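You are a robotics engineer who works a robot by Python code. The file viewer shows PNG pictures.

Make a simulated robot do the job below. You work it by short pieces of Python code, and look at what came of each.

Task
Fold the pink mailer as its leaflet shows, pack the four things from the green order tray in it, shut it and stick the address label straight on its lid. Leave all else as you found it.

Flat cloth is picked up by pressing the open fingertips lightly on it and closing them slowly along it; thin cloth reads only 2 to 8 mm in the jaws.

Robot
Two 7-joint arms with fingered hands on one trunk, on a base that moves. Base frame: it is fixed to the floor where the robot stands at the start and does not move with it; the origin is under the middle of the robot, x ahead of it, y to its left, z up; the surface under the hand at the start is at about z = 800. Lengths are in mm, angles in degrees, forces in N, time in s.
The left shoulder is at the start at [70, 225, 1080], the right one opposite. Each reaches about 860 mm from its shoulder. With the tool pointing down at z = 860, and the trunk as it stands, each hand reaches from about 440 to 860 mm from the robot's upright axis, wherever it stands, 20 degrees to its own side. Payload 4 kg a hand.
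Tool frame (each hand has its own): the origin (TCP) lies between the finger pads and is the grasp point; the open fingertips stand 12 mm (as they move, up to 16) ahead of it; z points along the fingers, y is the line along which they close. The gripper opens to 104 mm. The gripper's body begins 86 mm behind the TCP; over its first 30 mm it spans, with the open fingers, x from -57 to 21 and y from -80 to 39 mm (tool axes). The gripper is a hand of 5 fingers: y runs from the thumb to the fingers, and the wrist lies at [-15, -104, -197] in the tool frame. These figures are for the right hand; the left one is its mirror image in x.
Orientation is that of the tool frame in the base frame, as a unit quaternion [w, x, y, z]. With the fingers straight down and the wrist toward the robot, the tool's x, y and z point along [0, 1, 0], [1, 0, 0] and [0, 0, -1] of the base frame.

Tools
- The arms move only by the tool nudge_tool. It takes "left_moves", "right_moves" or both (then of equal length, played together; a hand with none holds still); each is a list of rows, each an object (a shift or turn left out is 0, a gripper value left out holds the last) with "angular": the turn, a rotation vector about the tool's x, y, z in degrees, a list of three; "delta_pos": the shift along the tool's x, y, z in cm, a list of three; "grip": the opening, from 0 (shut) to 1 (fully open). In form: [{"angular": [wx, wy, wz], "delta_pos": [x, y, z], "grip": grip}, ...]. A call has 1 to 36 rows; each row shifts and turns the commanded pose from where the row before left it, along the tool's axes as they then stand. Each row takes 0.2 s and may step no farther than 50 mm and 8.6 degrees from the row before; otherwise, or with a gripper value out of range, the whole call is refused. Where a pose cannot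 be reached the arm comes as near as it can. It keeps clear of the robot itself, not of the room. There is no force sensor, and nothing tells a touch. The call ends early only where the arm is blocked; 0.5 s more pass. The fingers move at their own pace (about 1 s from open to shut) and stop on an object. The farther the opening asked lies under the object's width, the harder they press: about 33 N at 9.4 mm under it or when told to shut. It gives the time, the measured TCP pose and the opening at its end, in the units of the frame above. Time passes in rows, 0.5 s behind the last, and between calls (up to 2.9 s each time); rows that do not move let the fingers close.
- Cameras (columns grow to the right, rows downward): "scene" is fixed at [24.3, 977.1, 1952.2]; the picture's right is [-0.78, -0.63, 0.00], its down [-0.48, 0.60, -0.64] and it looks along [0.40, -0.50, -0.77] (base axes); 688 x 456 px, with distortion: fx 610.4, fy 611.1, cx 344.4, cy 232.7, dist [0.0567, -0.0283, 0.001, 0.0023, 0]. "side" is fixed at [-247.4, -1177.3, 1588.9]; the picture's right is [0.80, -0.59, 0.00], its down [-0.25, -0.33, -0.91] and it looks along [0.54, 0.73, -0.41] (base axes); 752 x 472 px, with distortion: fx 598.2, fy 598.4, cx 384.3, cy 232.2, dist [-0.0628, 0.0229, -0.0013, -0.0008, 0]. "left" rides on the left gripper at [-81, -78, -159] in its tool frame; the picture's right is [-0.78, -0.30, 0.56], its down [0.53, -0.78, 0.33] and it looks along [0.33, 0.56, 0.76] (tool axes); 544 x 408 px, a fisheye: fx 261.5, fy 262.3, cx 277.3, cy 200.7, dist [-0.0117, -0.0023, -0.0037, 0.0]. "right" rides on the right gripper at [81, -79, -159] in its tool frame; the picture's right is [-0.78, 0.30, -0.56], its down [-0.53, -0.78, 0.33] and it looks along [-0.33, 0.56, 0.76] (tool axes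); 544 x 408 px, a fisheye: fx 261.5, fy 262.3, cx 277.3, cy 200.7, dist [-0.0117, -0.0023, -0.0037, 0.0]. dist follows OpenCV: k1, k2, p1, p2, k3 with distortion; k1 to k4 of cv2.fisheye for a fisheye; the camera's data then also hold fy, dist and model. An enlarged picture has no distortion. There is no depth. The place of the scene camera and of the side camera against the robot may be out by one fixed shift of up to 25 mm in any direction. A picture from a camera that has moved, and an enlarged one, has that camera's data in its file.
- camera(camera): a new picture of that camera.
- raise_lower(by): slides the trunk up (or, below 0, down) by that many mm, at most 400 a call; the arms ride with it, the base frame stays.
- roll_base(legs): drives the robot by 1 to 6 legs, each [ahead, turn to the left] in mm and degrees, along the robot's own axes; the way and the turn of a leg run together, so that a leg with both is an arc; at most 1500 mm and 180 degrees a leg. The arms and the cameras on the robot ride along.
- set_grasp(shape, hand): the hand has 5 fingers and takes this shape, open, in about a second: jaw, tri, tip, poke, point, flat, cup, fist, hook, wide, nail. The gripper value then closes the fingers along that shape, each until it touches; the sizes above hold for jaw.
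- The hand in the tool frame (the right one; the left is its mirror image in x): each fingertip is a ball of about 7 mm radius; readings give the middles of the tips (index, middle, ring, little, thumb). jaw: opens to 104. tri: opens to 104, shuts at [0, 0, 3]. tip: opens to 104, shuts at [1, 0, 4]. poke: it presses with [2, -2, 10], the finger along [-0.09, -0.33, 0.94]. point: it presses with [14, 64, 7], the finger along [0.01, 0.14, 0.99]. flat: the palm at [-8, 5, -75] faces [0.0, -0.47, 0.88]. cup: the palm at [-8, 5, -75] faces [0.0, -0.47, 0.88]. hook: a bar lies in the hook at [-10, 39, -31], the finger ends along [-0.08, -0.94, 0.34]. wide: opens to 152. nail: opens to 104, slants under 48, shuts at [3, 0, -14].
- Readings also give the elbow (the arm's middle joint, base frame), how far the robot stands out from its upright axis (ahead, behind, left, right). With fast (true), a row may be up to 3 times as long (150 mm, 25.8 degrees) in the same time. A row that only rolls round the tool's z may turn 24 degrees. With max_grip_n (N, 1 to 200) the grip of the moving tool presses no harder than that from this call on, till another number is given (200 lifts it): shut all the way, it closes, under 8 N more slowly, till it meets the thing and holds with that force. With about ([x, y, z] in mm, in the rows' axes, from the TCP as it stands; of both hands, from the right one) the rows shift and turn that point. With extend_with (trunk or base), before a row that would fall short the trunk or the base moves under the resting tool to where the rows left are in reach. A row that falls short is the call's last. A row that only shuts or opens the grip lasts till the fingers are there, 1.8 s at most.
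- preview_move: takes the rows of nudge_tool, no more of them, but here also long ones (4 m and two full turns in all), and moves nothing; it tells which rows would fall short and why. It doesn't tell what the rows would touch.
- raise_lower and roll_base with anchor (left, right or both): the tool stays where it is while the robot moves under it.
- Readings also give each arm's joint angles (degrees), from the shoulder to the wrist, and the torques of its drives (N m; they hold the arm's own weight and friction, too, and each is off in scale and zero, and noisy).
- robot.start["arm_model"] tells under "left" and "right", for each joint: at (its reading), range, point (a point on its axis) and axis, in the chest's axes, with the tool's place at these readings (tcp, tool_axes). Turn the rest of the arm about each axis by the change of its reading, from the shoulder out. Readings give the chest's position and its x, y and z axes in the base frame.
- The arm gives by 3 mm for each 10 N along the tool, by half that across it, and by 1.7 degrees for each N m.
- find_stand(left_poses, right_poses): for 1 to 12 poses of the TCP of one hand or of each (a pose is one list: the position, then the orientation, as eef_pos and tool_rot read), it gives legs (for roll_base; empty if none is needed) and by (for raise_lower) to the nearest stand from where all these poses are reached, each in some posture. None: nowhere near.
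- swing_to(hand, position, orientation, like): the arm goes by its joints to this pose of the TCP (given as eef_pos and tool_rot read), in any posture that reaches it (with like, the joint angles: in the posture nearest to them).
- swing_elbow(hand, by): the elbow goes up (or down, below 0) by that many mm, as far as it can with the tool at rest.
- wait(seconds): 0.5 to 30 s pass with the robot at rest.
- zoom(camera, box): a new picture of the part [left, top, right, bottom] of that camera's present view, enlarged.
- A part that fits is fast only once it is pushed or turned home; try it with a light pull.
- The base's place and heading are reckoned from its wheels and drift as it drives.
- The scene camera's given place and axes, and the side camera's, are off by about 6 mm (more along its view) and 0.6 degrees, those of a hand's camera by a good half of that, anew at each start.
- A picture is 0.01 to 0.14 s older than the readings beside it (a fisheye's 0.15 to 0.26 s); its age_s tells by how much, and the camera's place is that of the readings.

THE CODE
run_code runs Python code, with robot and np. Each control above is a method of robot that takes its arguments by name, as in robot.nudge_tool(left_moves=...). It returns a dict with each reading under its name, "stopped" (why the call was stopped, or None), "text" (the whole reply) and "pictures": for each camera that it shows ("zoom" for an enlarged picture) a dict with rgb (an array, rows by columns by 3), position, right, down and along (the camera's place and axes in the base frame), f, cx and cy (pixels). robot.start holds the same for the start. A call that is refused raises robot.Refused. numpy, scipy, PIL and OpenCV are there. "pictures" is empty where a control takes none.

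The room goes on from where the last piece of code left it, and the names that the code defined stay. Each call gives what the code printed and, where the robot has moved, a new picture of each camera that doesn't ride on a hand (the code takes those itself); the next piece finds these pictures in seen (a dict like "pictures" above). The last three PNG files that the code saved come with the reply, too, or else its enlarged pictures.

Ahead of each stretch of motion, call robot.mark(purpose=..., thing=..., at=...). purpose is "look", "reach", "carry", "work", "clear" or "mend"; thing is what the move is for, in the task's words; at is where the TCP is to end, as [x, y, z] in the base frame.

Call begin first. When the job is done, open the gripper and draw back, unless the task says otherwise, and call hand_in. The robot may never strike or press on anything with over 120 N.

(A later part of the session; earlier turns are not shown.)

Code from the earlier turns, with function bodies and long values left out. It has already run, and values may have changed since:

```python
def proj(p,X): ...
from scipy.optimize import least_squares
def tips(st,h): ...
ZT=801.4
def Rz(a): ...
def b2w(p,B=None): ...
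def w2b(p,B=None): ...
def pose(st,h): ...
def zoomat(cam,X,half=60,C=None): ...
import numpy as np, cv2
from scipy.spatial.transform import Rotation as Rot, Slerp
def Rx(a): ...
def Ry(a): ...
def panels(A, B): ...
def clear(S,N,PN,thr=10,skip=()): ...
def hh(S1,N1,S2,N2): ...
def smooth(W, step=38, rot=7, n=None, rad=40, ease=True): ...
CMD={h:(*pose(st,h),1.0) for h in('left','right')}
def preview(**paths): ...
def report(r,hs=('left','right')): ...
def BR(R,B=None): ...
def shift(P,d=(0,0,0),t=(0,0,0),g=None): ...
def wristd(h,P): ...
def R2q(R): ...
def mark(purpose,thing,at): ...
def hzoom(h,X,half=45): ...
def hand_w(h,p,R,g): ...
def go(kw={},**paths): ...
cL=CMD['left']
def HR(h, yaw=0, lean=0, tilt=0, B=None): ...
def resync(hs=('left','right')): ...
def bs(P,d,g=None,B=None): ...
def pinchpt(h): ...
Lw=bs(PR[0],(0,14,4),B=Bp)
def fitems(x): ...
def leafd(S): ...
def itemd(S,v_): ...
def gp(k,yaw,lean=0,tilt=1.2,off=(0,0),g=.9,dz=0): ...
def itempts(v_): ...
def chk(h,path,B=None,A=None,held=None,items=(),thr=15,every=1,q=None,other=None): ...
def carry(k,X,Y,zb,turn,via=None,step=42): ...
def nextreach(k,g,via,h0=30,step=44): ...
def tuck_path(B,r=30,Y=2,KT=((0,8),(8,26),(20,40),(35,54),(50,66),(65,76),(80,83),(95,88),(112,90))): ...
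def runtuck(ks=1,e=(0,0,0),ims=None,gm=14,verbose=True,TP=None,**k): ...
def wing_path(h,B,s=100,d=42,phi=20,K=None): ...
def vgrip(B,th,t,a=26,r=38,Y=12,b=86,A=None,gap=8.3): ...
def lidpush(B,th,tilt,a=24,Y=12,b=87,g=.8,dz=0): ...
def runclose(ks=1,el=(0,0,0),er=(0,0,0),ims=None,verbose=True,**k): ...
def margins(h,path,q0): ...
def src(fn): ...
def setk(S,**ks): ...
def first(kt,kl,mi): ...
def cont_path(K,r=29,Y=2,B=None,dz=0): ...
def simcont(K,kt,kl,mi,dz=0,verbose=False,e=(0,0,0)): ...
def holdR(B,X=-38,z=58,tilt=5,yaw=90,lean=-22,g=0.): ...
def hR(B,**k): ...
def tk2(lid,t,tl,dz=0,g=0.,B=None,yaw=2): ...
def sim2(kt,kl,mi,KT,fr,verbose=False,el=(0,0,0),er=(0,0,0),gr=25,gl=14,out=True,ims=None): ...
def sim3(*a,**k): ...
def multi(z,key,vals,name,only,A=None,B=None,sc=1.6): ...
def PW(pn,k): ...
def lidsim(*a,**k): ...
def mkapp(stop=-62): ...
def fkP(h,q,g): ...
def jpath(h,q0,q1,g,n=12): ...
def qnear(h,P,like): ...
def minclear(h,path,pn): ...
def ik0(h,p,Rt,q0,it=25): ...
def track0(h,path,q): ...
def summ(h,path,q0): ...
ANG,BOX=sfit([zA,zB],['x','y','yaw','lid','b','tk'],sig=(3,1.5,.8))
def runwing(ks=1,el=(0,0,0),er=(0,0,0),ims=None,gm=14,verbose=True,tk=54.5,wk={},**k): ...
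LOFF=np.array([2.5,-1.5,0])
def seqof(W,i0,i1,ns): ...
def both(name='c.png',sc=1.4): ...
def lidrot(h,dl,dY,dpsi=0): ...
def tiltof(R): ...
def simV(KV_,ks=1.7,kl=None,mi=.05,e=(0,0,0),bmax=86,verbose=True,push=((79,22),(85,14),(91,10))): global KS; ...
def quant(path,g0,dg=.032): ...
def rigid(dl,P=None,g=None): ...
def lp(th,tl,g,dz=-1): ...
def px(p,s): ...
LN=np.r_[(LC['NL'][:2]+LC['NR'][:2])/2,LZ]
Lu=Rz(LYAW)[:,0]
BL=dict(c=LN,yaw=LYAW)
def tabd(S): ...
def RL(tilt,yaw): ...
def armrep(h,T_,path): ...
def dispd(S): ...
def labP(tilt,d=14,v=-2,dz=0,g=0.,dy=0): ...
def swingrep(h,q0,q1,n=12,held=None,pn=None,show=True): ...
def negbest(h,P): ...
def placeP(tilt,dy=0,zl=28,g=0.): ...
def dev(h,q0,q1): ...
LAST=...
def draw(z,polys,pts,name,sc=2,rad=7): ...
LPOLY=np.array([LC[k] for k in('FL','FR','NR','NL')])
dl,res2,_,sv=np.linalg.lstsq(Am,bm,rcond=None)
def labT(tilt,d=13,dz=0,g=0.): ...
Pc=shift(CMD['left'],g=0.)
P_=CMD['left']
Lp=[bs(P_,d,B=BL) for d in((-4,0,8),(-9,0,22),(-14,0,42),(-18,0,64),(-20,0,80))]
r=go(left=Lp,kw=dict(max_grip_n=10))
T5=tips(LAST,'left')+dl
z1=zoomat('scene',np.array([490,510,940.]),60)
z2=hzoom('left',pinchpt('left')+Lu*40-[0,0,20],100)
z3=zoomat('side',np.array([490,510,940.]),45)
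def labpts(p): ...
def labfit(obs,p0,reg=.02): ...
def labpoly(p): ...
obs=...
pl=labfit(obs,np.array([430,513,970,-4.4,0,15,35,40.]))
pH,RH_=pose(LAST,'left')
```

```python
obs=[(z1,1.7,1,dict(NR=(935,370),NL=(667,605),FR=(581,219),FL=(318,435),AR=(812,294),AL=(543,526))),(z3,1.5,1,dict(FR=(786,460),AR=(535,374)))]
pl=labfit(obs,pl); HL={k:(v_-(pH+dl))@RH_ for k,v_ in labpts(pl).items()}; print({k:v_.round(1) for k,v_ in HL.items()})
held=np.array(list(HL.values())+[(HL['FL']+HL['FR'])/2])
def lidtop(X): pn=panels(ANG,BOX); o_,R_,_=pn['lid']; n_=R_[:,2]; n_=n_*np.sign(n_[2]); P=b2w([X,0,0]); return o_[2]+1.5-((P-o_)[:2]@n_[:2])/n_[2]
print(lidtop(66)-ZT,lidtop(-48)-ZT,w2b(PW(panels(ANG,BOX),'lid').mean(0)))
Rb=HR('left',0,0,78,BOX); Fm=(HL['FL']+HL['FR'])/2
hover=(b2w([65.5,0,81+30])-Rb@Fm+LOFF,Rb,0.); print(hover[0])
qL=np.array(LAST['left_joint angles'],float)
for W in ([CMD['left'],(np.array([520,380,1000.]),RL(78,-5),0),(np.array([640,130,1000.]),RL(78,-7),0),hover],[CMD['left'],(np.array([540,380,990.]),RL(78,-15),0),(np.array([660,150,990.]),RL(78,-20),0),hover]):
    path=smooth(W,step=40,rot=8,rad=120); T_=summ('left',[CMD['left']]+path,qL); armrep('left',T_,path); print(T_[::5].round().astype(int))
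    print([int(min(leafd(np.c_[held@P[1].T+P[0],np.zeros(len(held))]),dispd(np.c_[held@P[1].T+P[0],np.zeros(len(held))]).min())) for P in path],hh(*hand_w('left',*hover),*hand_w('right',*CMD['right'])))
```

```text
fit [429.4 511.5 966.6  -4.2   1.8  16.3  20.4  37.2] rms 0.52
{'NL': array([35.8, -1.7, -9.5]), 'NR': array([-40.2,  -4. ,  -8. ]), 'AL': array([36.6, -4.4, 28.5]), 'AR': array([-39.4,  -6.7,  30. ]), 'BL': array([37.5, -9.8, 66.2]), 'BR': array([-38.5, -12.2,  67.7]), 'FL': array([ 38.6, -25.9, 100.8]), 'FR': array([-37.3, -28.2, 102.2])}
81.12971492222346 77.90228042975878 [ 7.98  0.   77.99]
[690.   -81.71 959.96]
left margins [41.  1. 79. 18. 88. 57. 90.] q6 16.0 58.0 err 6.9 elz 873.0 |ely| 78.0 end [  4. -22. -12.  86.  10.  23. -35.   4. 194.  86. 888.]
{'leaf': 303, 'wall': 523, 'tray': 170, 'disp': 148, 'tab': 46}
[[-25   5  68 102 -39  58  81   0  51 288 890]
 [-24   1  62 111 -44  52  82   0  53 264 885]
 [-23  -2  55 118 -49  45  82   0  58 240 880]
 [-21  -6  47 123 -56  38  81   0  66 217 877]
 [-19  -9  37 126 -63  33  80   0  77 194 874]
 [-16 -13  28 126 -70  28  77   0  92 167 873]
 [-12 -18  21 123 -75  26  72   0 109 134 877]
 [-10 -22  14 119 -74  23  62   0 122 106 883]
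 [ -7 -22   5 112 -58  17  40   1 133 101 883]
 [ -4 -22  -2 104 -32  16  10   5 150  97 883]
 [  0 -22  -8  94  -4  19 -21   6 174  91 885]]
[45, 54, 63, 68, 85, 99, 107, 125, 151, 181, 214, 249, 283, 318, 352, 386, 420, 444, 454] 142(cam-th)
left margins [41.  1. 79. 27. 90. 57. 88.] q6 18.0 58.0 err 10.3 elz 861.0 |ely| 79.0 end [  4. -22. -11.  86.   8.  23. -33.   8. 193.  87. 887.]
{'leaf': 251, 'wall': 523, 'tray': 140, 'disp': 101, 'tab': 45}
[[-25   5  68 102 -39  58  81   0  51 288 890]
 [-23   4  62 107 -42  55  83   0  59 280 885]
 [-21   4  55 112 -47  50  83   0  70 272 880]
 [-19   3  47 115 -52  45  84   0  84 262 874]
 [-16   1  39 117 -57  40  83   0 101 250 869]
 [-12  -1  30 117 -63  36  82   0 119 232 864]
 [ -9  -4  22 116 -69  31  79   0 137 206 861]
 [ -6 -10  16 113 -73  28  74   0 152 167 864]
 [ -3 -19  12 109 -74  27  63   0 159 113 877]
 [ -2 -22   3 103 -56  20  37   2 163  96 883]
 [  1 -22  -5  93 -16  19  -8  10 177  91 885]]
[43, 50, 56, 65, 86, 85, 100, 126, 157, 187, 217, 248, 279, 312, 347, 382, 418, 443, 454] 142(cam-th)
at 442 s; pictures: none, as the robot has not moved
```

```python
def tiltrange(h,q0,q1):
    Ps=jpath(h,q0,q1,0,n=12); return [int(np.degrees(np.arcsin(P[1][2,2]))) for P in Ps[::2]],[int(np.degrees(np.arcsin(P[1][2,0]))) for P in Ps[::2]]
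for pre_ in(None,((500,400,1000),70,-5),((560,300,1010),70,-10)):
    q0=qL if pre_ is None else track0('left',[CMD['left'],(np.array(pre_[0],float),RL(*pre_[1:]),0)],qL)[-1,:7]
    for d_,tl in(((0,0,25),78),((-10,40,50),72)):
        pe=(hover[0]+d_,HR('left',0,0,tl,BOX),0.)
        for like in([45,18,-82,85,-65,-76,110],[30,5,-55,85,-65,-60,90]):
            q1=qnear('left',pe,np.array(like,float)); m=swingrep('left',q0,q1,n=12,held=held,show=False); print(pre_,d_,q1.round(),m,dev('left',q0,q1),tiltrange('left',q0,q1))
```

```text
None (0, 0, 25) [ 46.  18. -82.  90. -69. -77. 103.] [29.  8. 39.  5. 31. 32. 32.] (165, -34) ([-12, -13, -16, -21, -25, -22, -12], [0, -17, -26, -26, -19, -9, 0])
None (0, 0, 25) [ 30.  13. -60.  90. -84. -60.  99.] [ 8.  3. 17.  9.  0. 40. 23.] (173, -70) ([-12, -16, -21, -25, -27, -22, -12], [0, -13, -19, -19, -14, -6, 0])
None (-10, 40, 50) [ 47.  26. -80. 105. -59. -77.  95.] [58. 24. 58. 17. 82. 34. 53.] (155, -5) ([-12, -10, -12, -15, -19, -21, -17], [0, -14, -21, -22, -18, -9, 0])
None (-10, 40, 50) [ 27.  18. -55. 105. -70. -57.  85.] [44. 13. 52. 16. 44. 42. 45.] (151, -24) ([-12, -13, -17, -20, -22, -21, -17], [0, -10, -15, -15, -11, -6, 0])
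((500, 400, 1000), 70, -5) (0, 0, 25) [ 46.  18. -82.  90. -69. -77. 103.] [ 48.  65.  84.  77.  92. 114.  74.] (98, 0) ([-19, -15, -14, -16, -19, -19, -12], [0, -16, -26, -28, -23, -12, 0])
((500, 400, 1000), 70, -5) (0, 0, 25) [ 30.  13. -60.  90. -84. -60.  99.] [ 23.  65.  84.  58.  52. 115.  58.] (106, -26) ([-19, -18, -19, -20, -21, -19, -12], [0, -12, -19, -20, -16, -9, 0])
((500, 400, 1000), 70, -5) (-10, 40, 50) [ 47.  26. -80. 105. -59. -77.  95.] [ 70.  65. 120.  84. 112. 121.  81.] (96, 0) ([-19, -12, -10, -11, -15, -19, -17], [0, -14, -23, -25, -21, -12, 0])
((500, 400, 1000), 70, -5) (-10, 40, 50) [ 27.  18. -55. 105. -70. -57.  85.] [ 70.  65. 108.  67. 100. 122.  77.] (90, -4) ([-19, -16, -15, -16, -17, -19, -17], [0, -9, -15, -17, -14, -8, 0])
((560, 300, 1010), 70, -10) (0, 0, 25) [ 46.  18. -82.  90. -69. -77. 103.] [ 52. 143.  84. 113. 113. 153.  74.] (57, 0) ([-19, -15, -13, -15, -17, -17, -12], [0, -13, -21, -23, -19, -11, 0])
((560, 300, 1010), 70, -10) (0, 0, 25) [ 30.  13. -60.  90. -84. -60.  99.] [ 38. 139.  84. 113.  88. 151.  58.] (61, 0) ([-19, -17, -17, -17, -18, -16, -12], [0, -9, -14, -16, -13, -7, 0])
((560, 300, 1010), 70, -10) (-10, 40, 50) [ 47.  26. -80. 105. -59. -77.  95.] [ 70. 143. 132. 113. 113. 136.  84.] (70, 0) ([-19, -12, -9, -10, -14, -17, -17], [0, -11, -19, -21, -18, -11, 0])
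((560, 300, 1010), 70, -10) (-10, 40, 50) [ 27.  18. -55. 105. -70. -57.  85.] [ 70. 143. 128. 113. 113. 154.  77.] (52, 0) ([-19, -15, -14, -14, -16, -17, -17], [0, -7, -12, -13, -12, -7, 0])
at 442 s; pictures: none, as the robot has not moved
```

```python
Ps=(np.array([545,320,1010.]),RL(72,-10),0.); pe=(hover[0]+[-5,15,35],HR('left',0,0,76,BOX),0.)
Lp=smooth([CMD['left'],(np.array([470,460,1000.]),RL(76,-5),0.),Ps],step=36,rot=8,rad=50)
r=preview(left=Lp)
if 'every row is in reach' in r['text']:
    mark('carry','address label',hover[0])
    r=go(left=Lp,kw=dict(max_grip_n=10))
    q0=np.array(LAST['left_joint angles'],float); q1=qnear('left',pe,np.array([47,22,-81,98,-63,-77,99.])); m=swingrep('left',q0,q1,n=12,held=held,show=False); dv=dev('left',q0,q1); print(m,dv,q1.round())
    if m.min()>50 and dv[0]<190:
        r=robot.swing_to(hand='left',position=[float(x) for x in pe[0]],orientation=[float(x) for x in R2q(pe[1])],like=[float(x) for x in q1]); print(r['stopped']); LAST=r; resync(('left',)); report(r); print(r['left_fingertips'])
pH,RH_=pose(LAST,'left'); Lw={k:pH-LOFF+RH_@v_ for k,v_ in HL.items()}; pol=[np.array([Lw[a+'L'],Lw[b+'L'],Lw[b+'R'],Lw[a+'R']]) for a,b in('NA','AB','BF')]
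cL=(Lw['AL']+Lw['BR'])/2; T5=tips(LAST,'left')-LOFF
z1=zoomat('scene',cL,52); draw(z1,pol,T5[[0,1,4]],'a.png',1.7)
z3=zoomat('side',cL,45); draw(z3,pol,T5[[0,1,4]],'b.png',1.5)
z4=hzoom('right',cL,70); draw(z4,pol,T5[[0,1,4]],'c.png',2)
```

```text
every row is in reach
t 443.7 rows 9 chest [68.1, 7.4, 1190.1]
left at [ 547.8  320.5 1009.2] err [ 2.8  0.5 -0.8] rot err [-0.2 -0.4 -0. ] open 0.0 q [-29.   8.  35. 129. -56.  21.  86.] elbow [ 41. 300. 898.]
right at [ 576.6 -320.8  966.9] err [ 0.3 -0.3  0.5] rot err [ 0.  -0.2  0. ] open 37.6 q [  4.  53. -24. 126.  -9. -46. 140.] elbow [  93. -487.  991.]
[ 55. 132. 101. 110. 112. 143.  76.] (58, 0) [ 47.  21. -82.  96. -65. -77. 100.]
Traceback (most recent call last):
  File "code307", line 9, in <module>
    r=robot.swing_to(hand='left',position=[float(x) for x in pe[0]],orientation=[float(x) for x in R2q(pe[1])],like=[float(x) for x in q1]); print(r['stopped']); LAST=r; resync(('left',)); report(r); print(r['left_fingertips'])
Refused: it found no way there; nothing moved
at 444 s; pictures: scene, side
```

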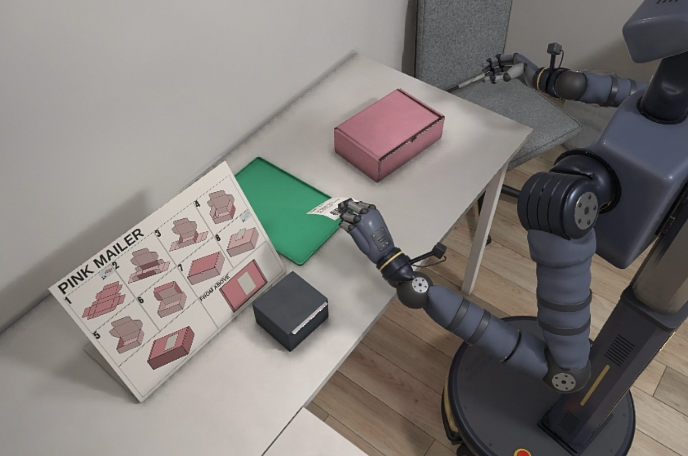

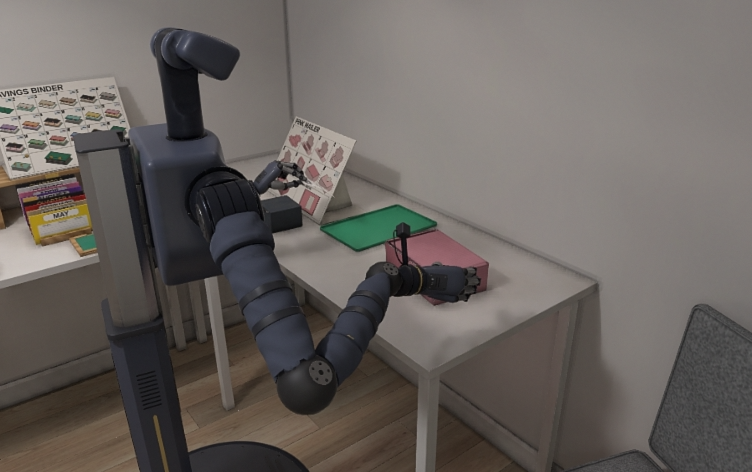

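```python
q0=np.array(LAST['left_joint angles'],float)
jp=jpath('left',q0,q1,0.,n=12); 
T_=summ('left',jp,q0); print(T_[::4].round().astype(int))
for yw,tl in((-10,74),(-25,70),(-35,66)):
    path=smooth([CMD['left'],(np.array([650,160,1005.]),RL(tl,yw),0),pe],step=40,rot=8,rad=150); T_=summ('left',[CMD['left']]+path,q0); r=preview(left=path+[hover])
r=preview(left=jp[1:-1]+[pe,hover])
```

```text
left margins [ 37.  18. 112.  15.  63.  82.  78.] q6 -33.0 21.0 err 0.0 elz 866.0 |ely| 159.0 end [  12.   -2.  -33.   96. -101.  -33.   94.    0.  251.  184.  871.]
[[ -29    8   35  129  -56   21   86    0   39  300  899]
 [ -23    9   25  126  -58   13   89    0   75  295  884]
 [ -16   10   15  123  -59    5   91    0  110  293  874]
 [ -10   12    5  121  -59   -4   91    0  146  293  869]
 [  -4   12   -4  118  -58  -11   90    0  182  287  867]
 [   2   11  -12  115  -56  -17   87    0  212  271  866]
 [   6    8  -18  113  -56  -21   84    0  233  249  867]
 [   9    3  -23  109  -59  -25   80    0  246  216  868]
 [  10   -3  -27  104  -70  -26   78    0  244  180  870]
 [  10   -5  -29  100  -88  -27   86    0  239  168  870]
 [  12   -2  -33   96 -101  -33   94    0  251  184  871]]
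left margins [ 36.   1. 112.  15.  84.  94.  85.] q6 -2.0 21.0 err 24.2 elz 861.0 |ely| 80.0 end [  2. -22. -10.  96.   7.  13. -35.  22. 183.  88. 886.]
every row is in reach
left margins [ 36.  18. 112.  15.  57.  86.  76.] q6 -29.0 21.0 err 0.0 elz 861.0 |ely| 159.0 end [   9.   -5.  -29.   96. -107.  -29.   96.    0.  236.  167.  870.]
every row is in reach
left margins [ 36.  22. 112.  15.  64.  80.  76.] q6 -35.0 21.0 err 0.0 elz 867.0 |ely| 182.0 end [  12.   -1.  -34.   96. -100.  -35.   94.    0.  256.  190.  872.]
every row is in reach
every row is in reach
at 444 s; pictures: scene, side
```

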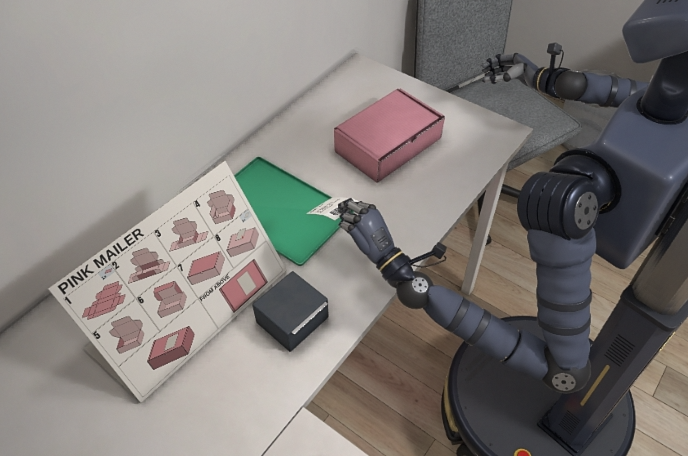

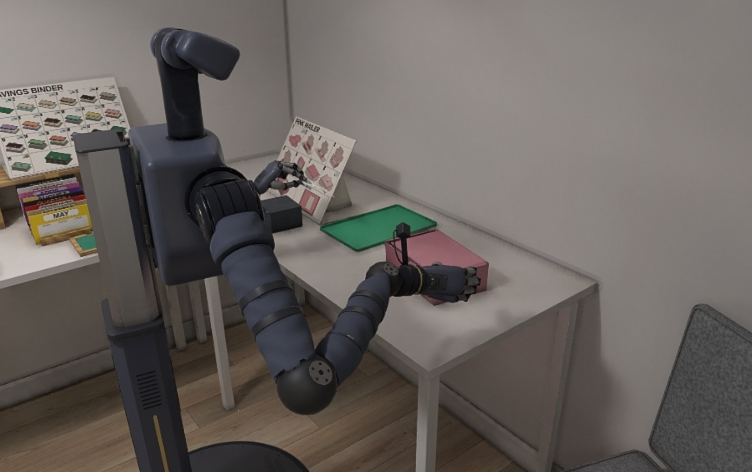

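```python
path=smooth([CMD['left'],(np.array([648,160,1010.]),RL(68,-35),0),pe,hover],step=36,rot=7,rad=120)
T_=summ('left',[CMD['left']]+path,q0); armrep('left',T_,path)
pn=panels(ANG,BOX); print([min([99]+[int(s.split()[-1]) for s in clear(np.c_[held@P[1].T+P[0],np.zeros(len(held))],['it']*len(held),pn,99)]) for P in path],[minclear('left',[P],pn) for P in path[-4:]])
r=preview(left=path)
if 'every row is in reach' in r['text']:
    mark('carry','address label',hover[0])
    r=go(left=path,kw=dict(max_grip_n=10)); print(r['left_fingertips'])
def seelab(HL_=None,off=None,hs=(52,45,70)):
    global z1,z3,z4,z2
    off=-LOFF if off is None else off
    pH,RH_=pose(LAST,'left'); Lw={k:pH+off+RH_@v_ for k,v_ in (HL_ or HL).items()}; pol=[np.array([Lw[a+'L'],Lw[b+'L'],Lw[b+'R'],Lw[a+'R']]) for a,b in('NA','AB','BF')]
    cL=(Lw['AL']+Lw['BR'])/2; T5=tips(LAST,'left')+off
    z1=zoomat('scene',cL,hs[0]); draw(z1,pol,T5[[0,1,4]],'a.png',1.7)
    z3=zoomat('side',cL,hs[1]); draw(z3,pol,T5[[0,1,4]],'b.png',1.5)
    z4=hzoom('right',cL,hs[2]); draw(z4,pol,T5[[0,1,4]],'c.png',2)
seelab()
```

```text
left margins [ 36.  23. 109.  15.  54.  74.  65.] q6 -41.0 21.0 err 0.0 elz 866.0 |ely| 181.0 end [  15.   -0.  -38.   86. -110.  -41.  107.    0.  268.  190.  875.]
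{'leaf': 261, 'wall': 524, 'tray': 164, 'disp': 137, 'tab': 40}
[99, 99, 99, 99, 95, 75, 64, 62, 63, 62, 59, 57, 52, 37, 28] [82.0, 74.0, 56.0, 46.0]
every row is in reach
t 447.2 rows 15 chest [68.2, 7.3, 1190.4]
left at [688.7 -81.2 960.4] err [-1.3  0.5  0.4] rot err [-0.3 -0.1 -0.3] open 0.0 q [  20.    5.  -47.   87. -100.  -48.  105.] elbow [295. 216. 886.]
right at [ 576.7 -320.9  967. ] err [ 0.4 -0.4  0.6] rot err [ 0.  -0.2  0. ] open 37.6 q [  4.  53. -24. 126.  -9. -46. 140.] elbow [  93. -487.  991.]
[[-9.0, 3.4, 4.1], [7.7, 4.3, 3.2], [24.8, -4.7, -66.1], [36.8, -6.0, -70.9], [-0.1, -6.7, 1.8]]
at 447 s; pictures: scene, side, a.png, b.png, c.png
```

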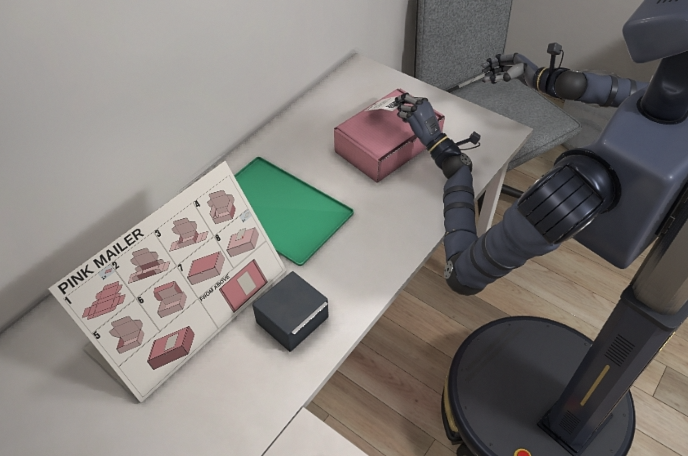

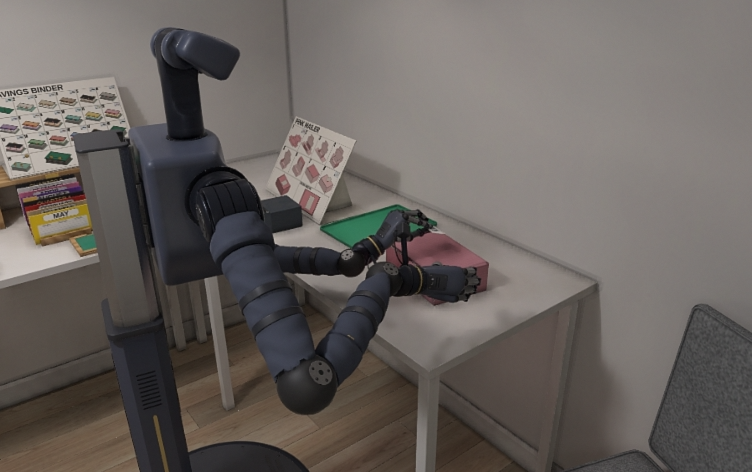

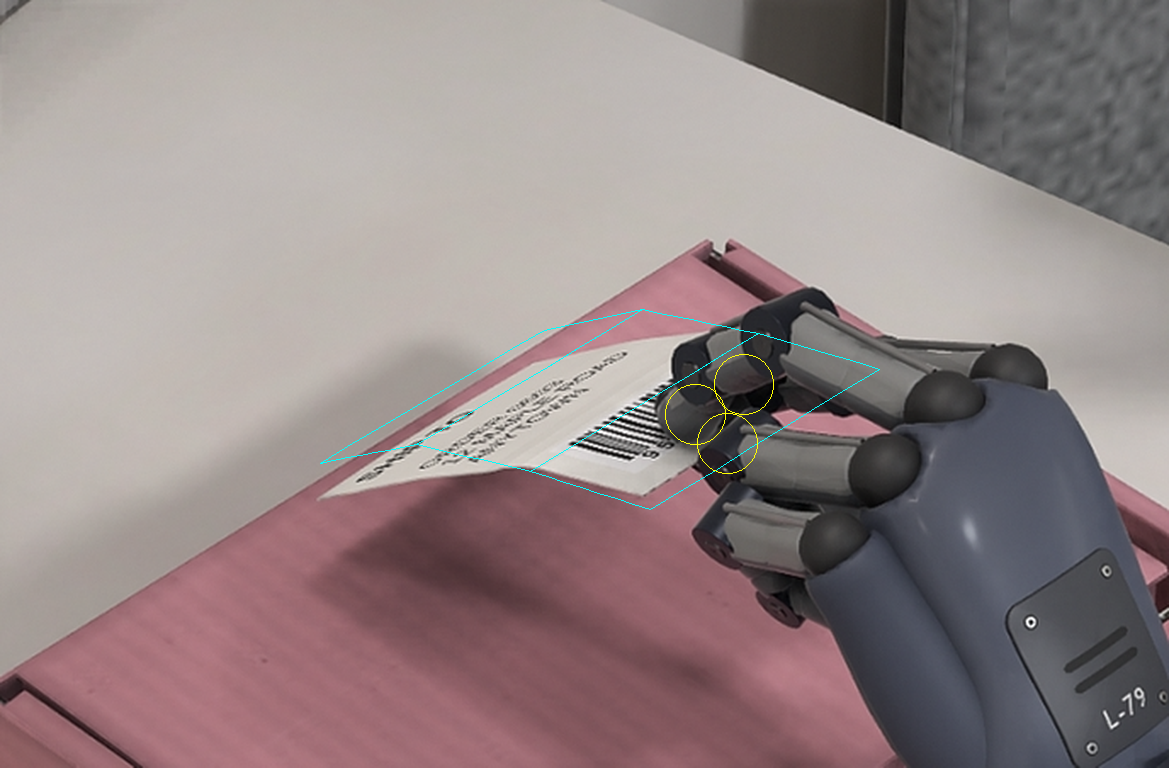

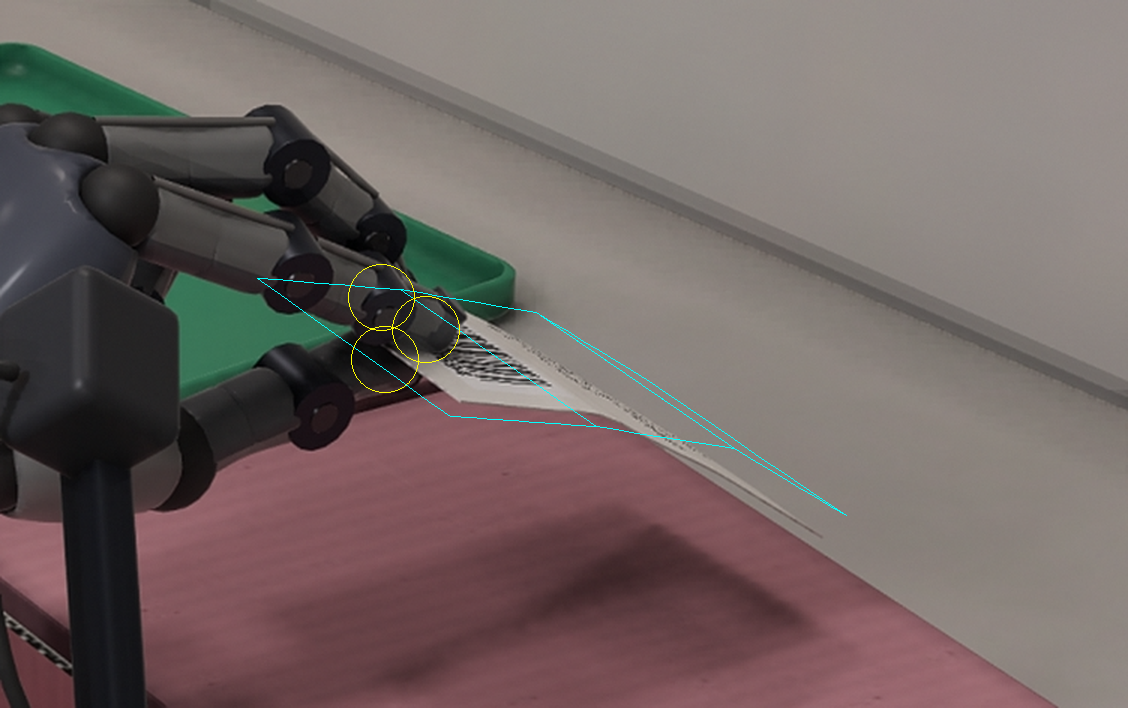

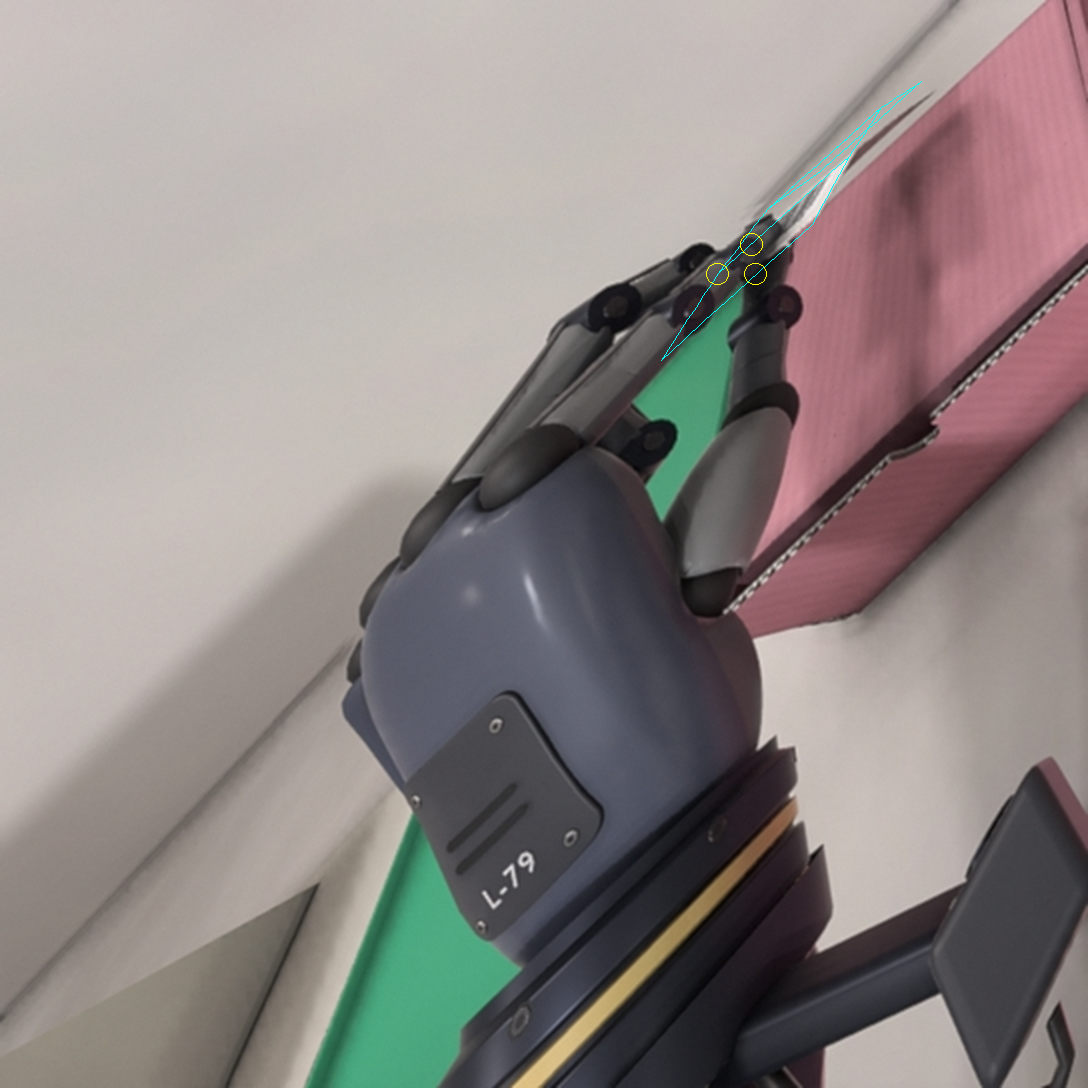

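```python
obs=[(z1,1.7,1,dict(FL=(318,499),NL=(643,497),AL=(518,467))),(z3,1.5,1,dict(NR=(463,402),AR=(600,413),FR=(822,537)))]
pl=labfit(obs,np.array([680,-80,962,-8.2,1.5,16,33,40.]))
print({k:w2b(v_).round(1) for k,v_ in labpts(pl).items()},BOX['yaw'])
z1b=zoomat('scene',labpts(pl)['BL']*.5+labpts(pl)['AR']*.5,32); draw(z1b,labpoly(pl),[],'a.png',1.7); z3b=zoomat('side',labpts(pl)['BL']*.5+labpts(pl)['AR']*.5,32); draw(z3b,labpoly(pl),[],'b.png',1.5)
z2=hzoom('left',labpts(pl)['BL']*.5+labpts(pl)['FR']*.5-[0,0,10],110); draw(z2,labpoly(pl)+[PW(panels(ANG,BOX),'lid')+[0,0,1.5]],[],'c.png',2)
```

```text
fit [679.5 -79.4 962.2  -6.3   2.5  17.7  24.7  46.5] rms 0.26
{'NL': array([-37.4,  36.9, 162.4]), 'NR': array([-34.9, -39. , 159.1]), 'AL': array([ -1.1,  38.6, 150.9]), 'AR': array([  1.4, -37.3, 147.6]), 'BL': array([ 33.5,  40.5, 135. ]), 'BR': array([ 36. , -35.4, 131.7]), 'FL': array([ 59.6,  42.6, 107.4]), 'FR': array([ 62.2, -33.3, 104.1])} -8.17742005729336
at 447 s; pictures: a.png, b.png, c.png
```

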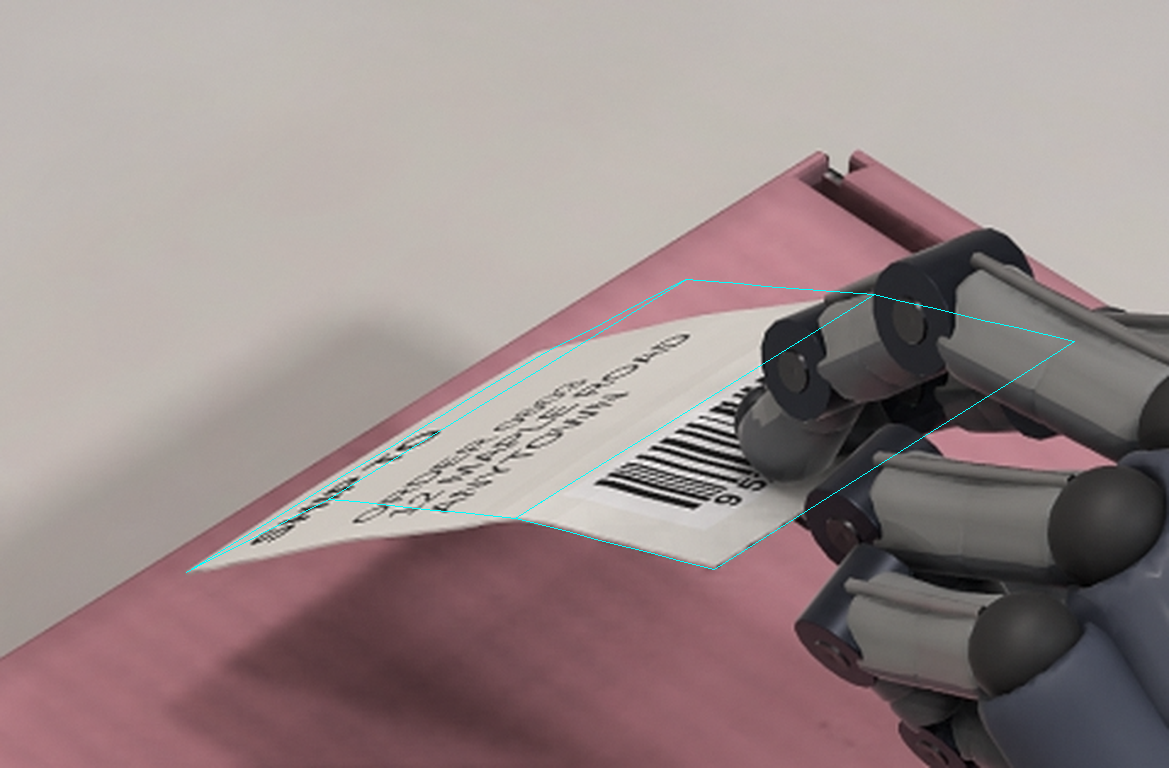

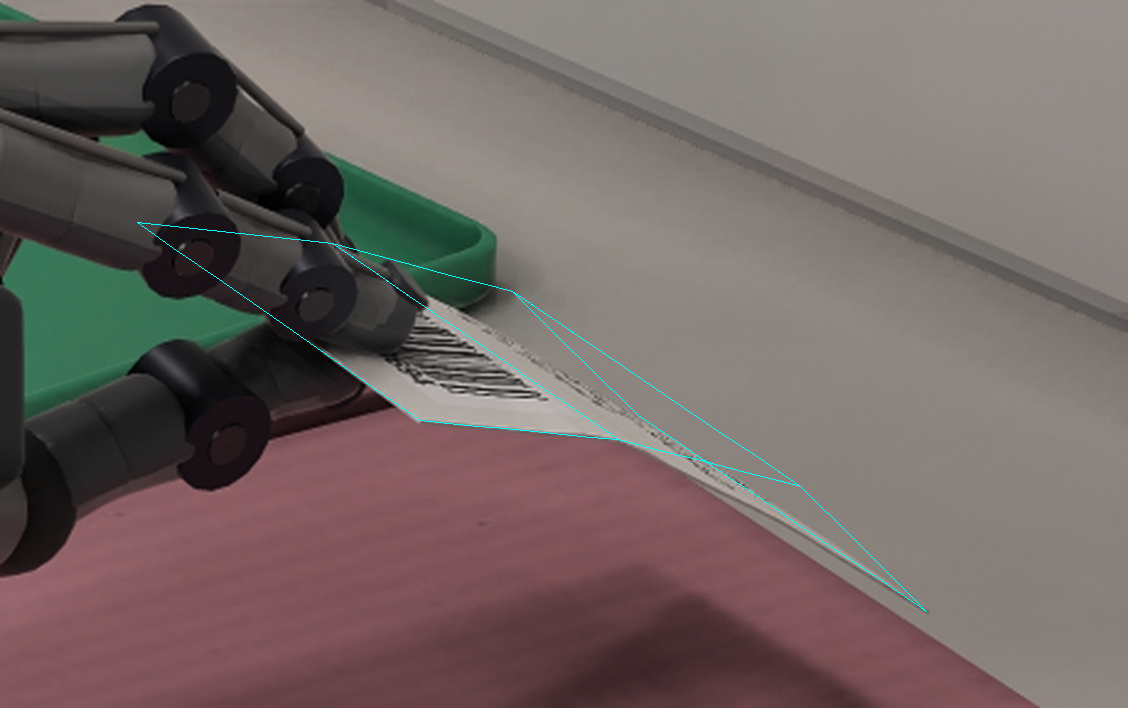

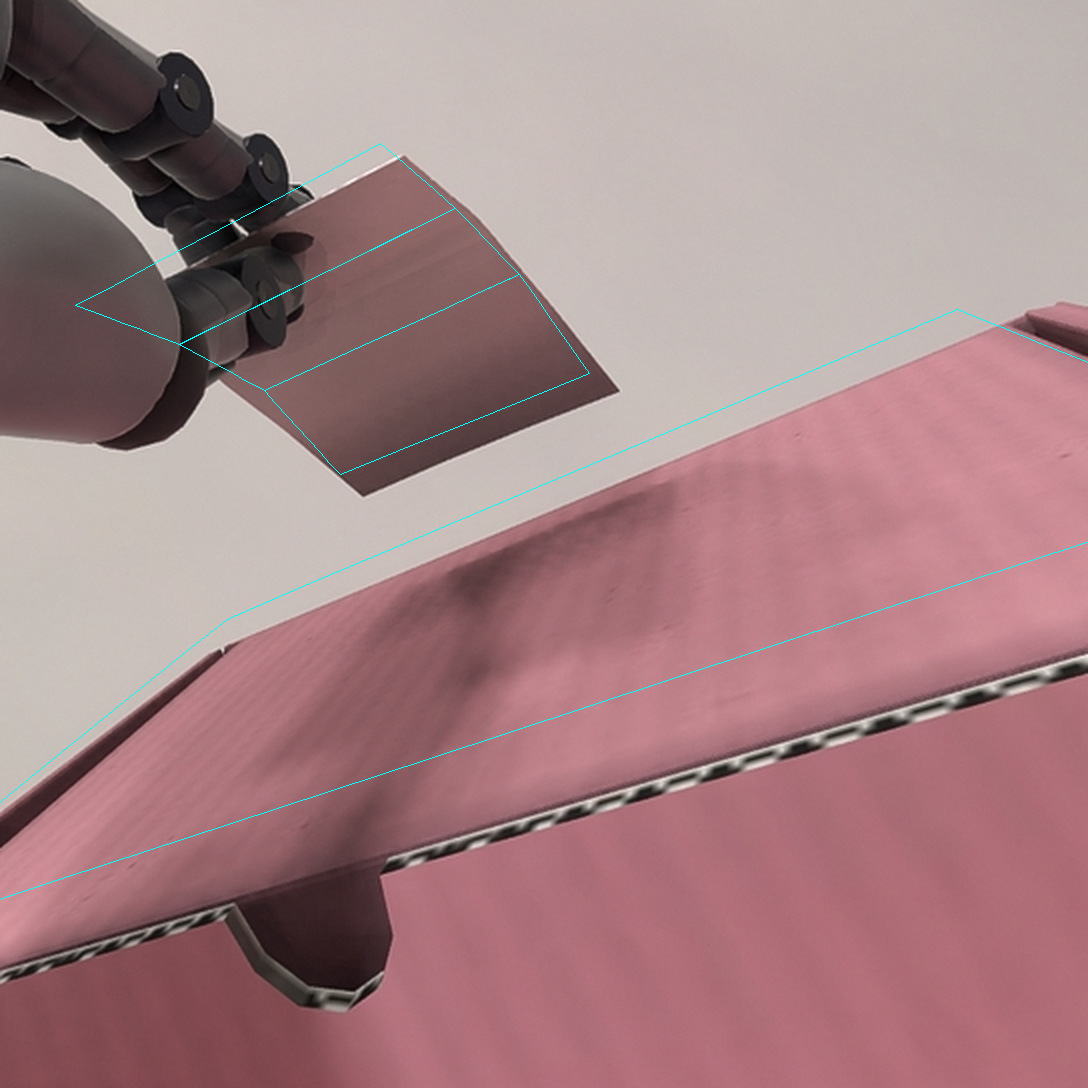

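```python
def camadj(z,d):
    Q=Rot.from_rotvec(np.radians(d[3:])).as_matrix(); z_=dict(z); z_['position']=np.array(z['position'])+d[:3]
    for k in('right','down','along'): z_[k]=Q@np.array(z[k])
    return z_
def linedist(z,A_,B_,uv):
    a,b=proj(z,np.array([A_,B_])); n_=np.array([a[1]-b[1],b[0]-a[0]]); return (uv-a)@n_/np.linalg.norm(n_)
pn=panels(ANG,BOX); LIDP=PW(pn,'lid')+[0,0,1.5]; print([w2b(p).round(1) for p in LIDP])
bk=[p for p in LIDP if w2b(p)[0]>0]; bkL,bkR=sorted(bk,key=lambda p:-w2b(p)[1])
obsF=[(z1b,1.7,1,dict(FL=(188,572),AL=(518,518),NL=(714,568),FR=(545,349))),(z3b,1.5,1,dict(NR=(418,420),AR=(620,439),FR=(928,611)))]
obsH=dict(NR=(404,155),FR=(620,391),FL=(363,496))
def rs(x):
    p=x[:8]; zh=camadj(z2,x[8:]); L_=labpts(p); out=[]
    for z,s,w,d in obsF+[(zh,2,1,obsH)]:
        for k,uv in d.items(): out+=list((proj(z,L_[k][None])[0]-px(uv,s))*np.linalg.norm(L_[k]-np.array(z['position']))/z['f']*w)
    for uv in((260,634),(600,491),(980,337)): out.append(linedist(zh,bkL,bkR,px(uv,2))*330/zh['f'])
    out+=list((proj(zh,bkL[None])[0]-px((240,642),2))*330/zh['f']*.2)
    return np.r_[out,(p[7]-p[6]-2)*.3,x[8:11]*.05,x[11:]*.8]
s_=least_squares(rs,np.r_[pl,np.zeros(6)]); pl=s_.x[:8]; print(s_.x.round(1),s_.fun.round(1))
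print({k:w2b(v_).round(1) for k,v_ in labpts(pl).items()},BOX['yaw'])
draw(z1b,labpoly(pl),[],'a.png',1.7); draw(z3b,labpoly(pl),[],'b.png',1.5); draw(camadj(z2,s_.x[8:]),labpoly(pl)+[LIDP],[],'c.png',2)
```

```text
[array([ 87.4, 114.5,  81.7]), array([  87.4, -114.5,   81.7]), array([ -71.5, -114.5,   77.2]), array([-71.5, 114.5,  77.2])]
[679.  -79.5 962.6  -6.5   2.   17.5  34.6  36.7   4.2   2.8   5.1   0.   -0.3   0.2] [-0.  -0.3  0.1 -0.1  0.4  0.2 -0.3  0.3 -0.1 -0.4 -0.5 -0.4  0.8  0.5  0.   0.   0.1  0.1 -0.1 -0.   0.3 -0.6  0.3  0.  -0.1  0.   0.2  0.1  0.3
  0.  -0.2  0.1]
{'NL': array([-37.7,  36.8, 162.5]), 'NR': array([-35.5, -39.1, 159.9]), 'AL': array([ -1.4,  38.2, 151.1]), 'AR': array([  0.8, -37.7, 148.4]), 'BL': array([ 29.9,  39.9, 129.5]), 'BR': array([ 32.1, -36. , 126.8]), 'FL': array([ 60.4,  41.6, 106.7]), 'FR': array([ 62.6, -34.3, 104. ])} -8.17742005729336
at 447 s; pictures: a.png, b.png, c.png
```

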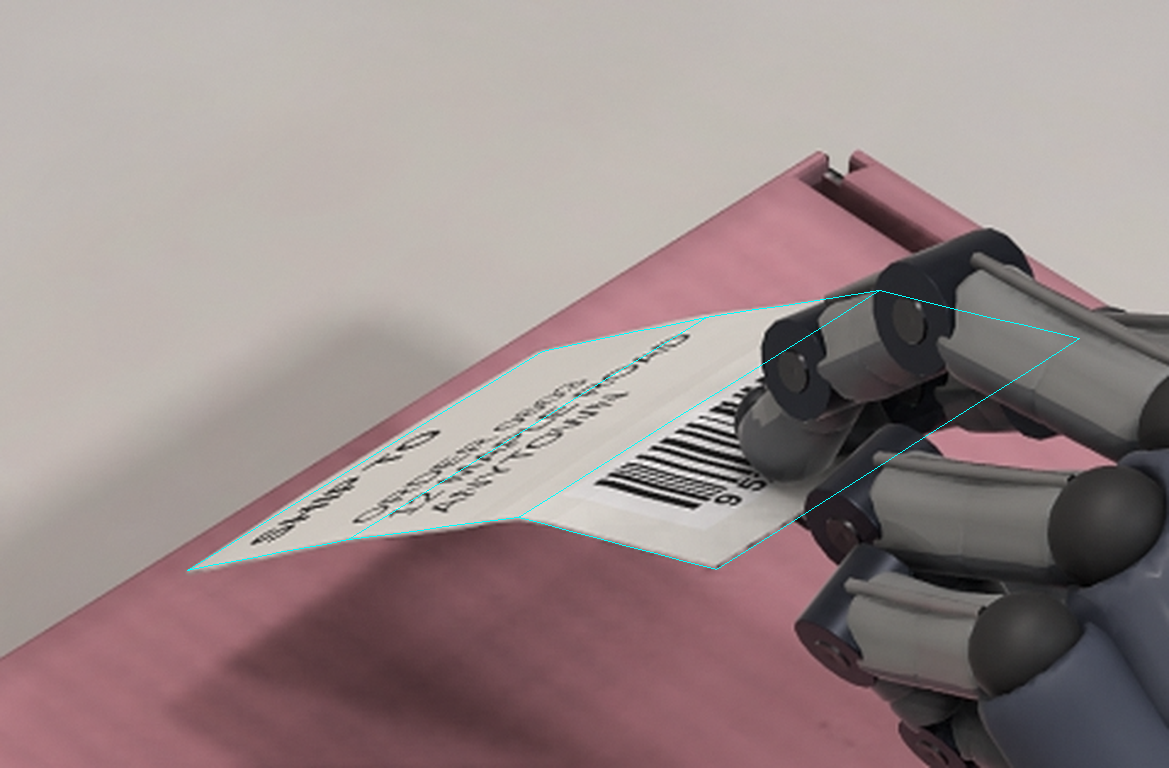

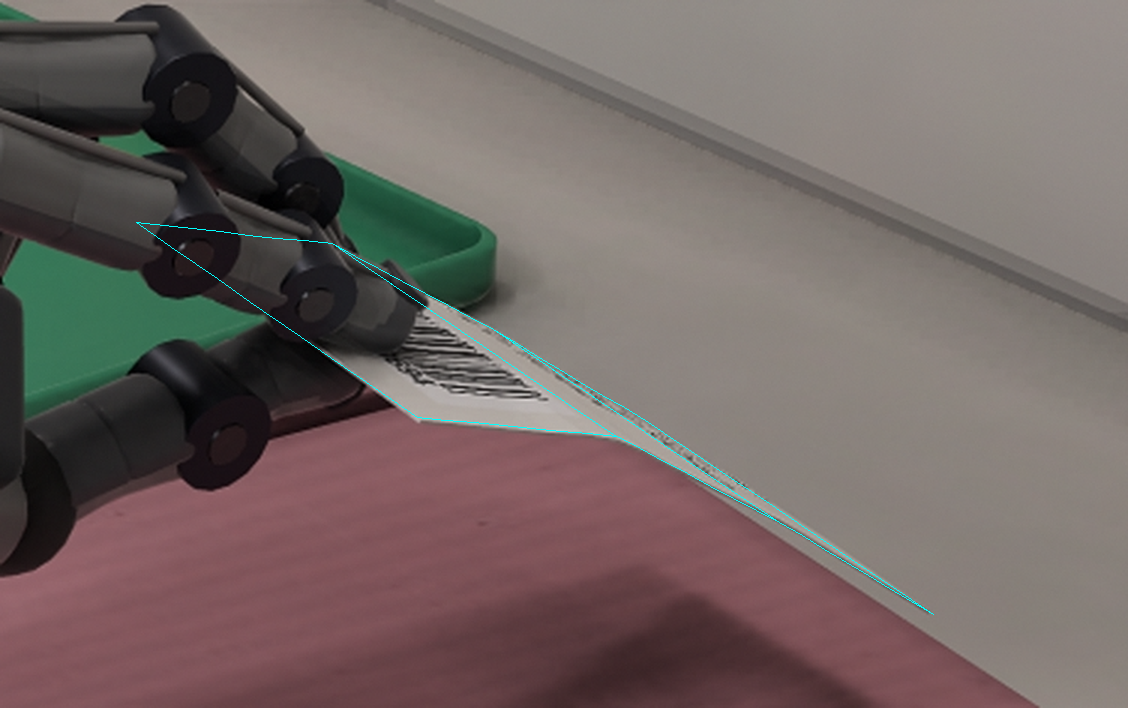

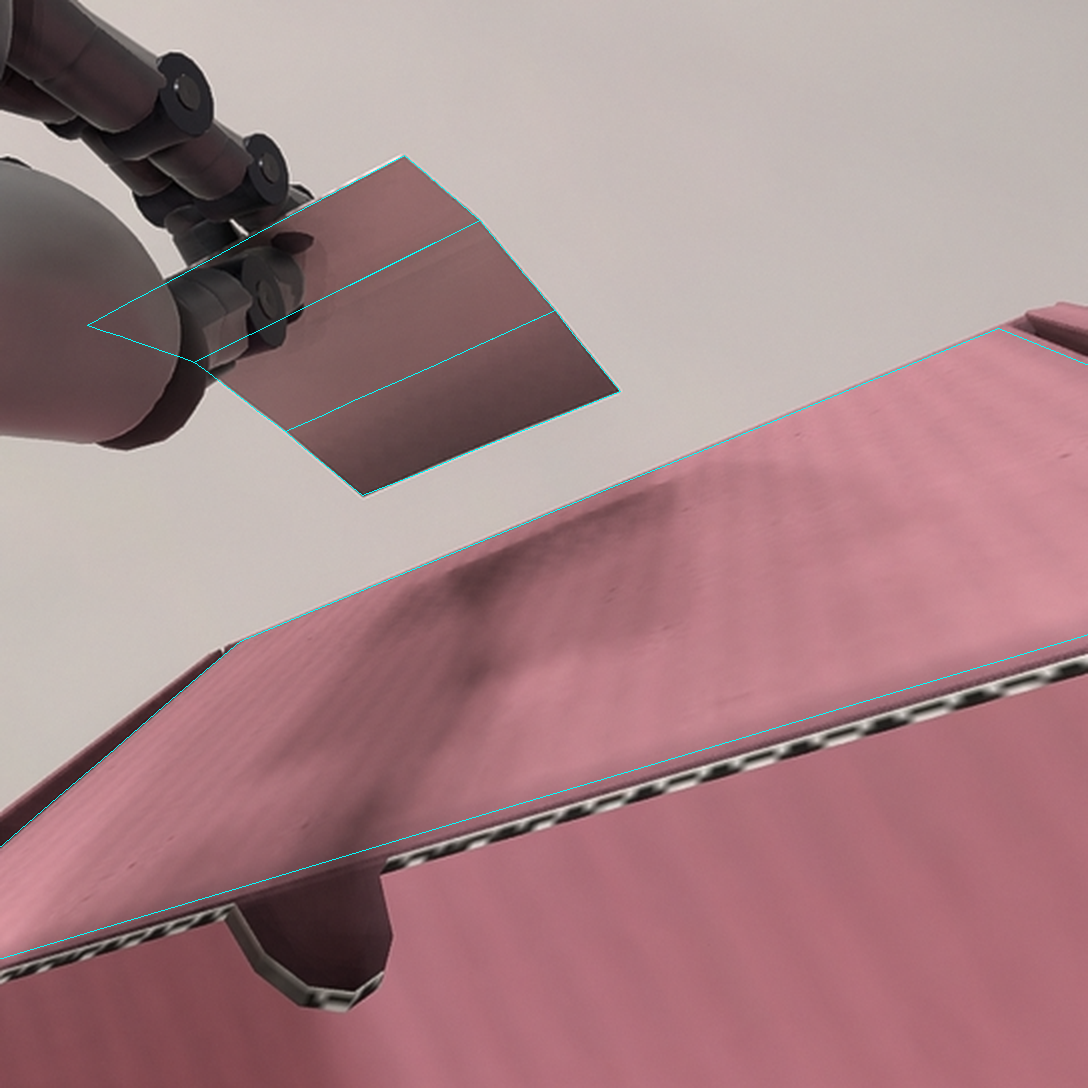

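```python
Pn=CMD['left']; L0=labpts(pl); Q=Rz(BOX['yaw'])@(Rz(pl[3])@Rx(pl[4])).T
N0=(L0['NL']+L0['NR'])/2; RB=BR(np.eye(3),BOX)
def layP(p1,p2,p3,dz=0,g=0.,XF=65.0):
    F_=b2w([XF,0,0]); F_[2]=lidtop(XF)+.2+dz
    N_=F_-38.1*sum((RB@Ry(p))[:,0] for p in(p1,p2,p3)); Q2=RB@Ry(p1-pl[5])@RB.T@Q
    return (N_+Q2@(Pn[0]-N0),Q2@Pn[1],g)
from scipy.optimize import minimize
def shape_(p1,h):
    # hinge springs + weight, far edge resting on the lid; h = height of hinge A over the far edge
    k=1.64/np.radians(17)
    def E(a):
        a2,a3=a; return .5*k*((a2-np.radians(p1))**2+(a3-a2)**2)-(1.5*np.sin(a2)+.5*np.sin(a3))
    r_=minimize(E,[.3,.1],constraints=[dict(type='eq',fun=lambda a:38.1*(np.sin(a[0])+np.sin(a[1]))-h),dict(type='ineq',fun=lambda a:a[1]+np.radians(1.6))]); return np.degrees(r_.x)
KEY=[(17.5,44.3),(20,38),(24,30),(28,22),(32,15),(36,10),(39,7.5)]
SH=[(p1,*shape_(p1,h)) for p1,h in KEY]; print(np.round(SH,1))
pn=panels(ANG,BOX)
OFFL=-LOFF+[0,0,1.5]
for s in SH: P=layP(*s); print(w2b(P[0]).round(1),tiltof(P[1]),clear(*hand_w('left',*shift(P,OFFL)),pn,30))
def pressR(X,dz=0,yaw=62,lean=-4,g=.3,Y=0):
    R=HR('right',yaw,lean,0,BOX); c=b2w([X,Y,0]); c[2]=lidtop(X)+7+dz; return (c-R@[0,0,3.5],R,g)
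Lf=layP(*SH[-1])
for yaw,lean in((45,0),(60,0),(60,-6),(70,-8),(75,-12)):
    P=pressR(42,yaw=yaw,lean=lean); T5=[w2b(P[0]+P[1]@t) for t in([6,23,4],[-11,23,4],[-27,23,0],[0,-23,3])]
    print(yaw,lean,int(wristd('right',P)),hh(*hand_w('left',*Lf),*hand_w('right',*P)),np.round(T5).tolist())
```

```text
[[17.5 33.7 37.4]
 [20.  29.7 30.1]
 [24.  25.3 21.1]
 [28.  21.1 12.6]
 [32.  17.6  5.2]
 [36.  15.4 -0.2]
 [39.  13.  -1.6]]
[-22.1  -1.  134.5] 78 ['f:th 24', 'lid:th 28', 'tk:th 28']
[-25.8  -1.  129.3] 76 ['f:th 21', 'lid:th 26', 'tk:th 26']
[-29.  -1. 123.] 72 ['f:th 19', 'lid:th 22', 'tk:th 23']
[-30.9  -1.  116.6] 68 ['f:th 16', 'lid:th 18', 'tk:th 19']
[-31.4  -1.  111.2] 64 ['f:th 13', 'lid:th 14', 'tk:th 16']
[-30.9  -1.  107.7] 60 ['f:th 14', 'lid:th 12', 'tk:th 15']
[-30.4  -1.  106.3] 57 ['f:th 14', 'lid:th 12', 'tk:th 15']
45 0 592 28(ixT-th) [[54.0, 21.0, 87.0], [66.0, 8.0, 87.0], [77.0, -3.0, 91.0], [26.0, -16.0, 88.0]]
60 0 612 37(ixT-th) [[48.0, 23.0, 87.0], [63.0, 14.0, 87.0], [77.0, 6.0, 91.0], [30.0, -20.0, 88.0]]
60 -6 597 34(ix-th) [[48.0, 23.0, 86.0], [63.0, 14.0, 88.0], [76.0, 7.0, 94.0], [30.0, -20.0, 88.0]]
70 -8 604 38(ix-th) [[44.0, 24.0, 86.0], [60.0, 18.0, 88.0], [75.0, 13.0, 95.0], [34.0, -22.0, 88.0]]
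75 -12 600 37(md-palm) [[42.0, 24.0, 86.0], [58.0, 19.0, 89.0], [73.0, 16.0, 96.0], [36.0, -22.0, 88.0]]
at 447 s; pictures: none, as the robot has not moved
```

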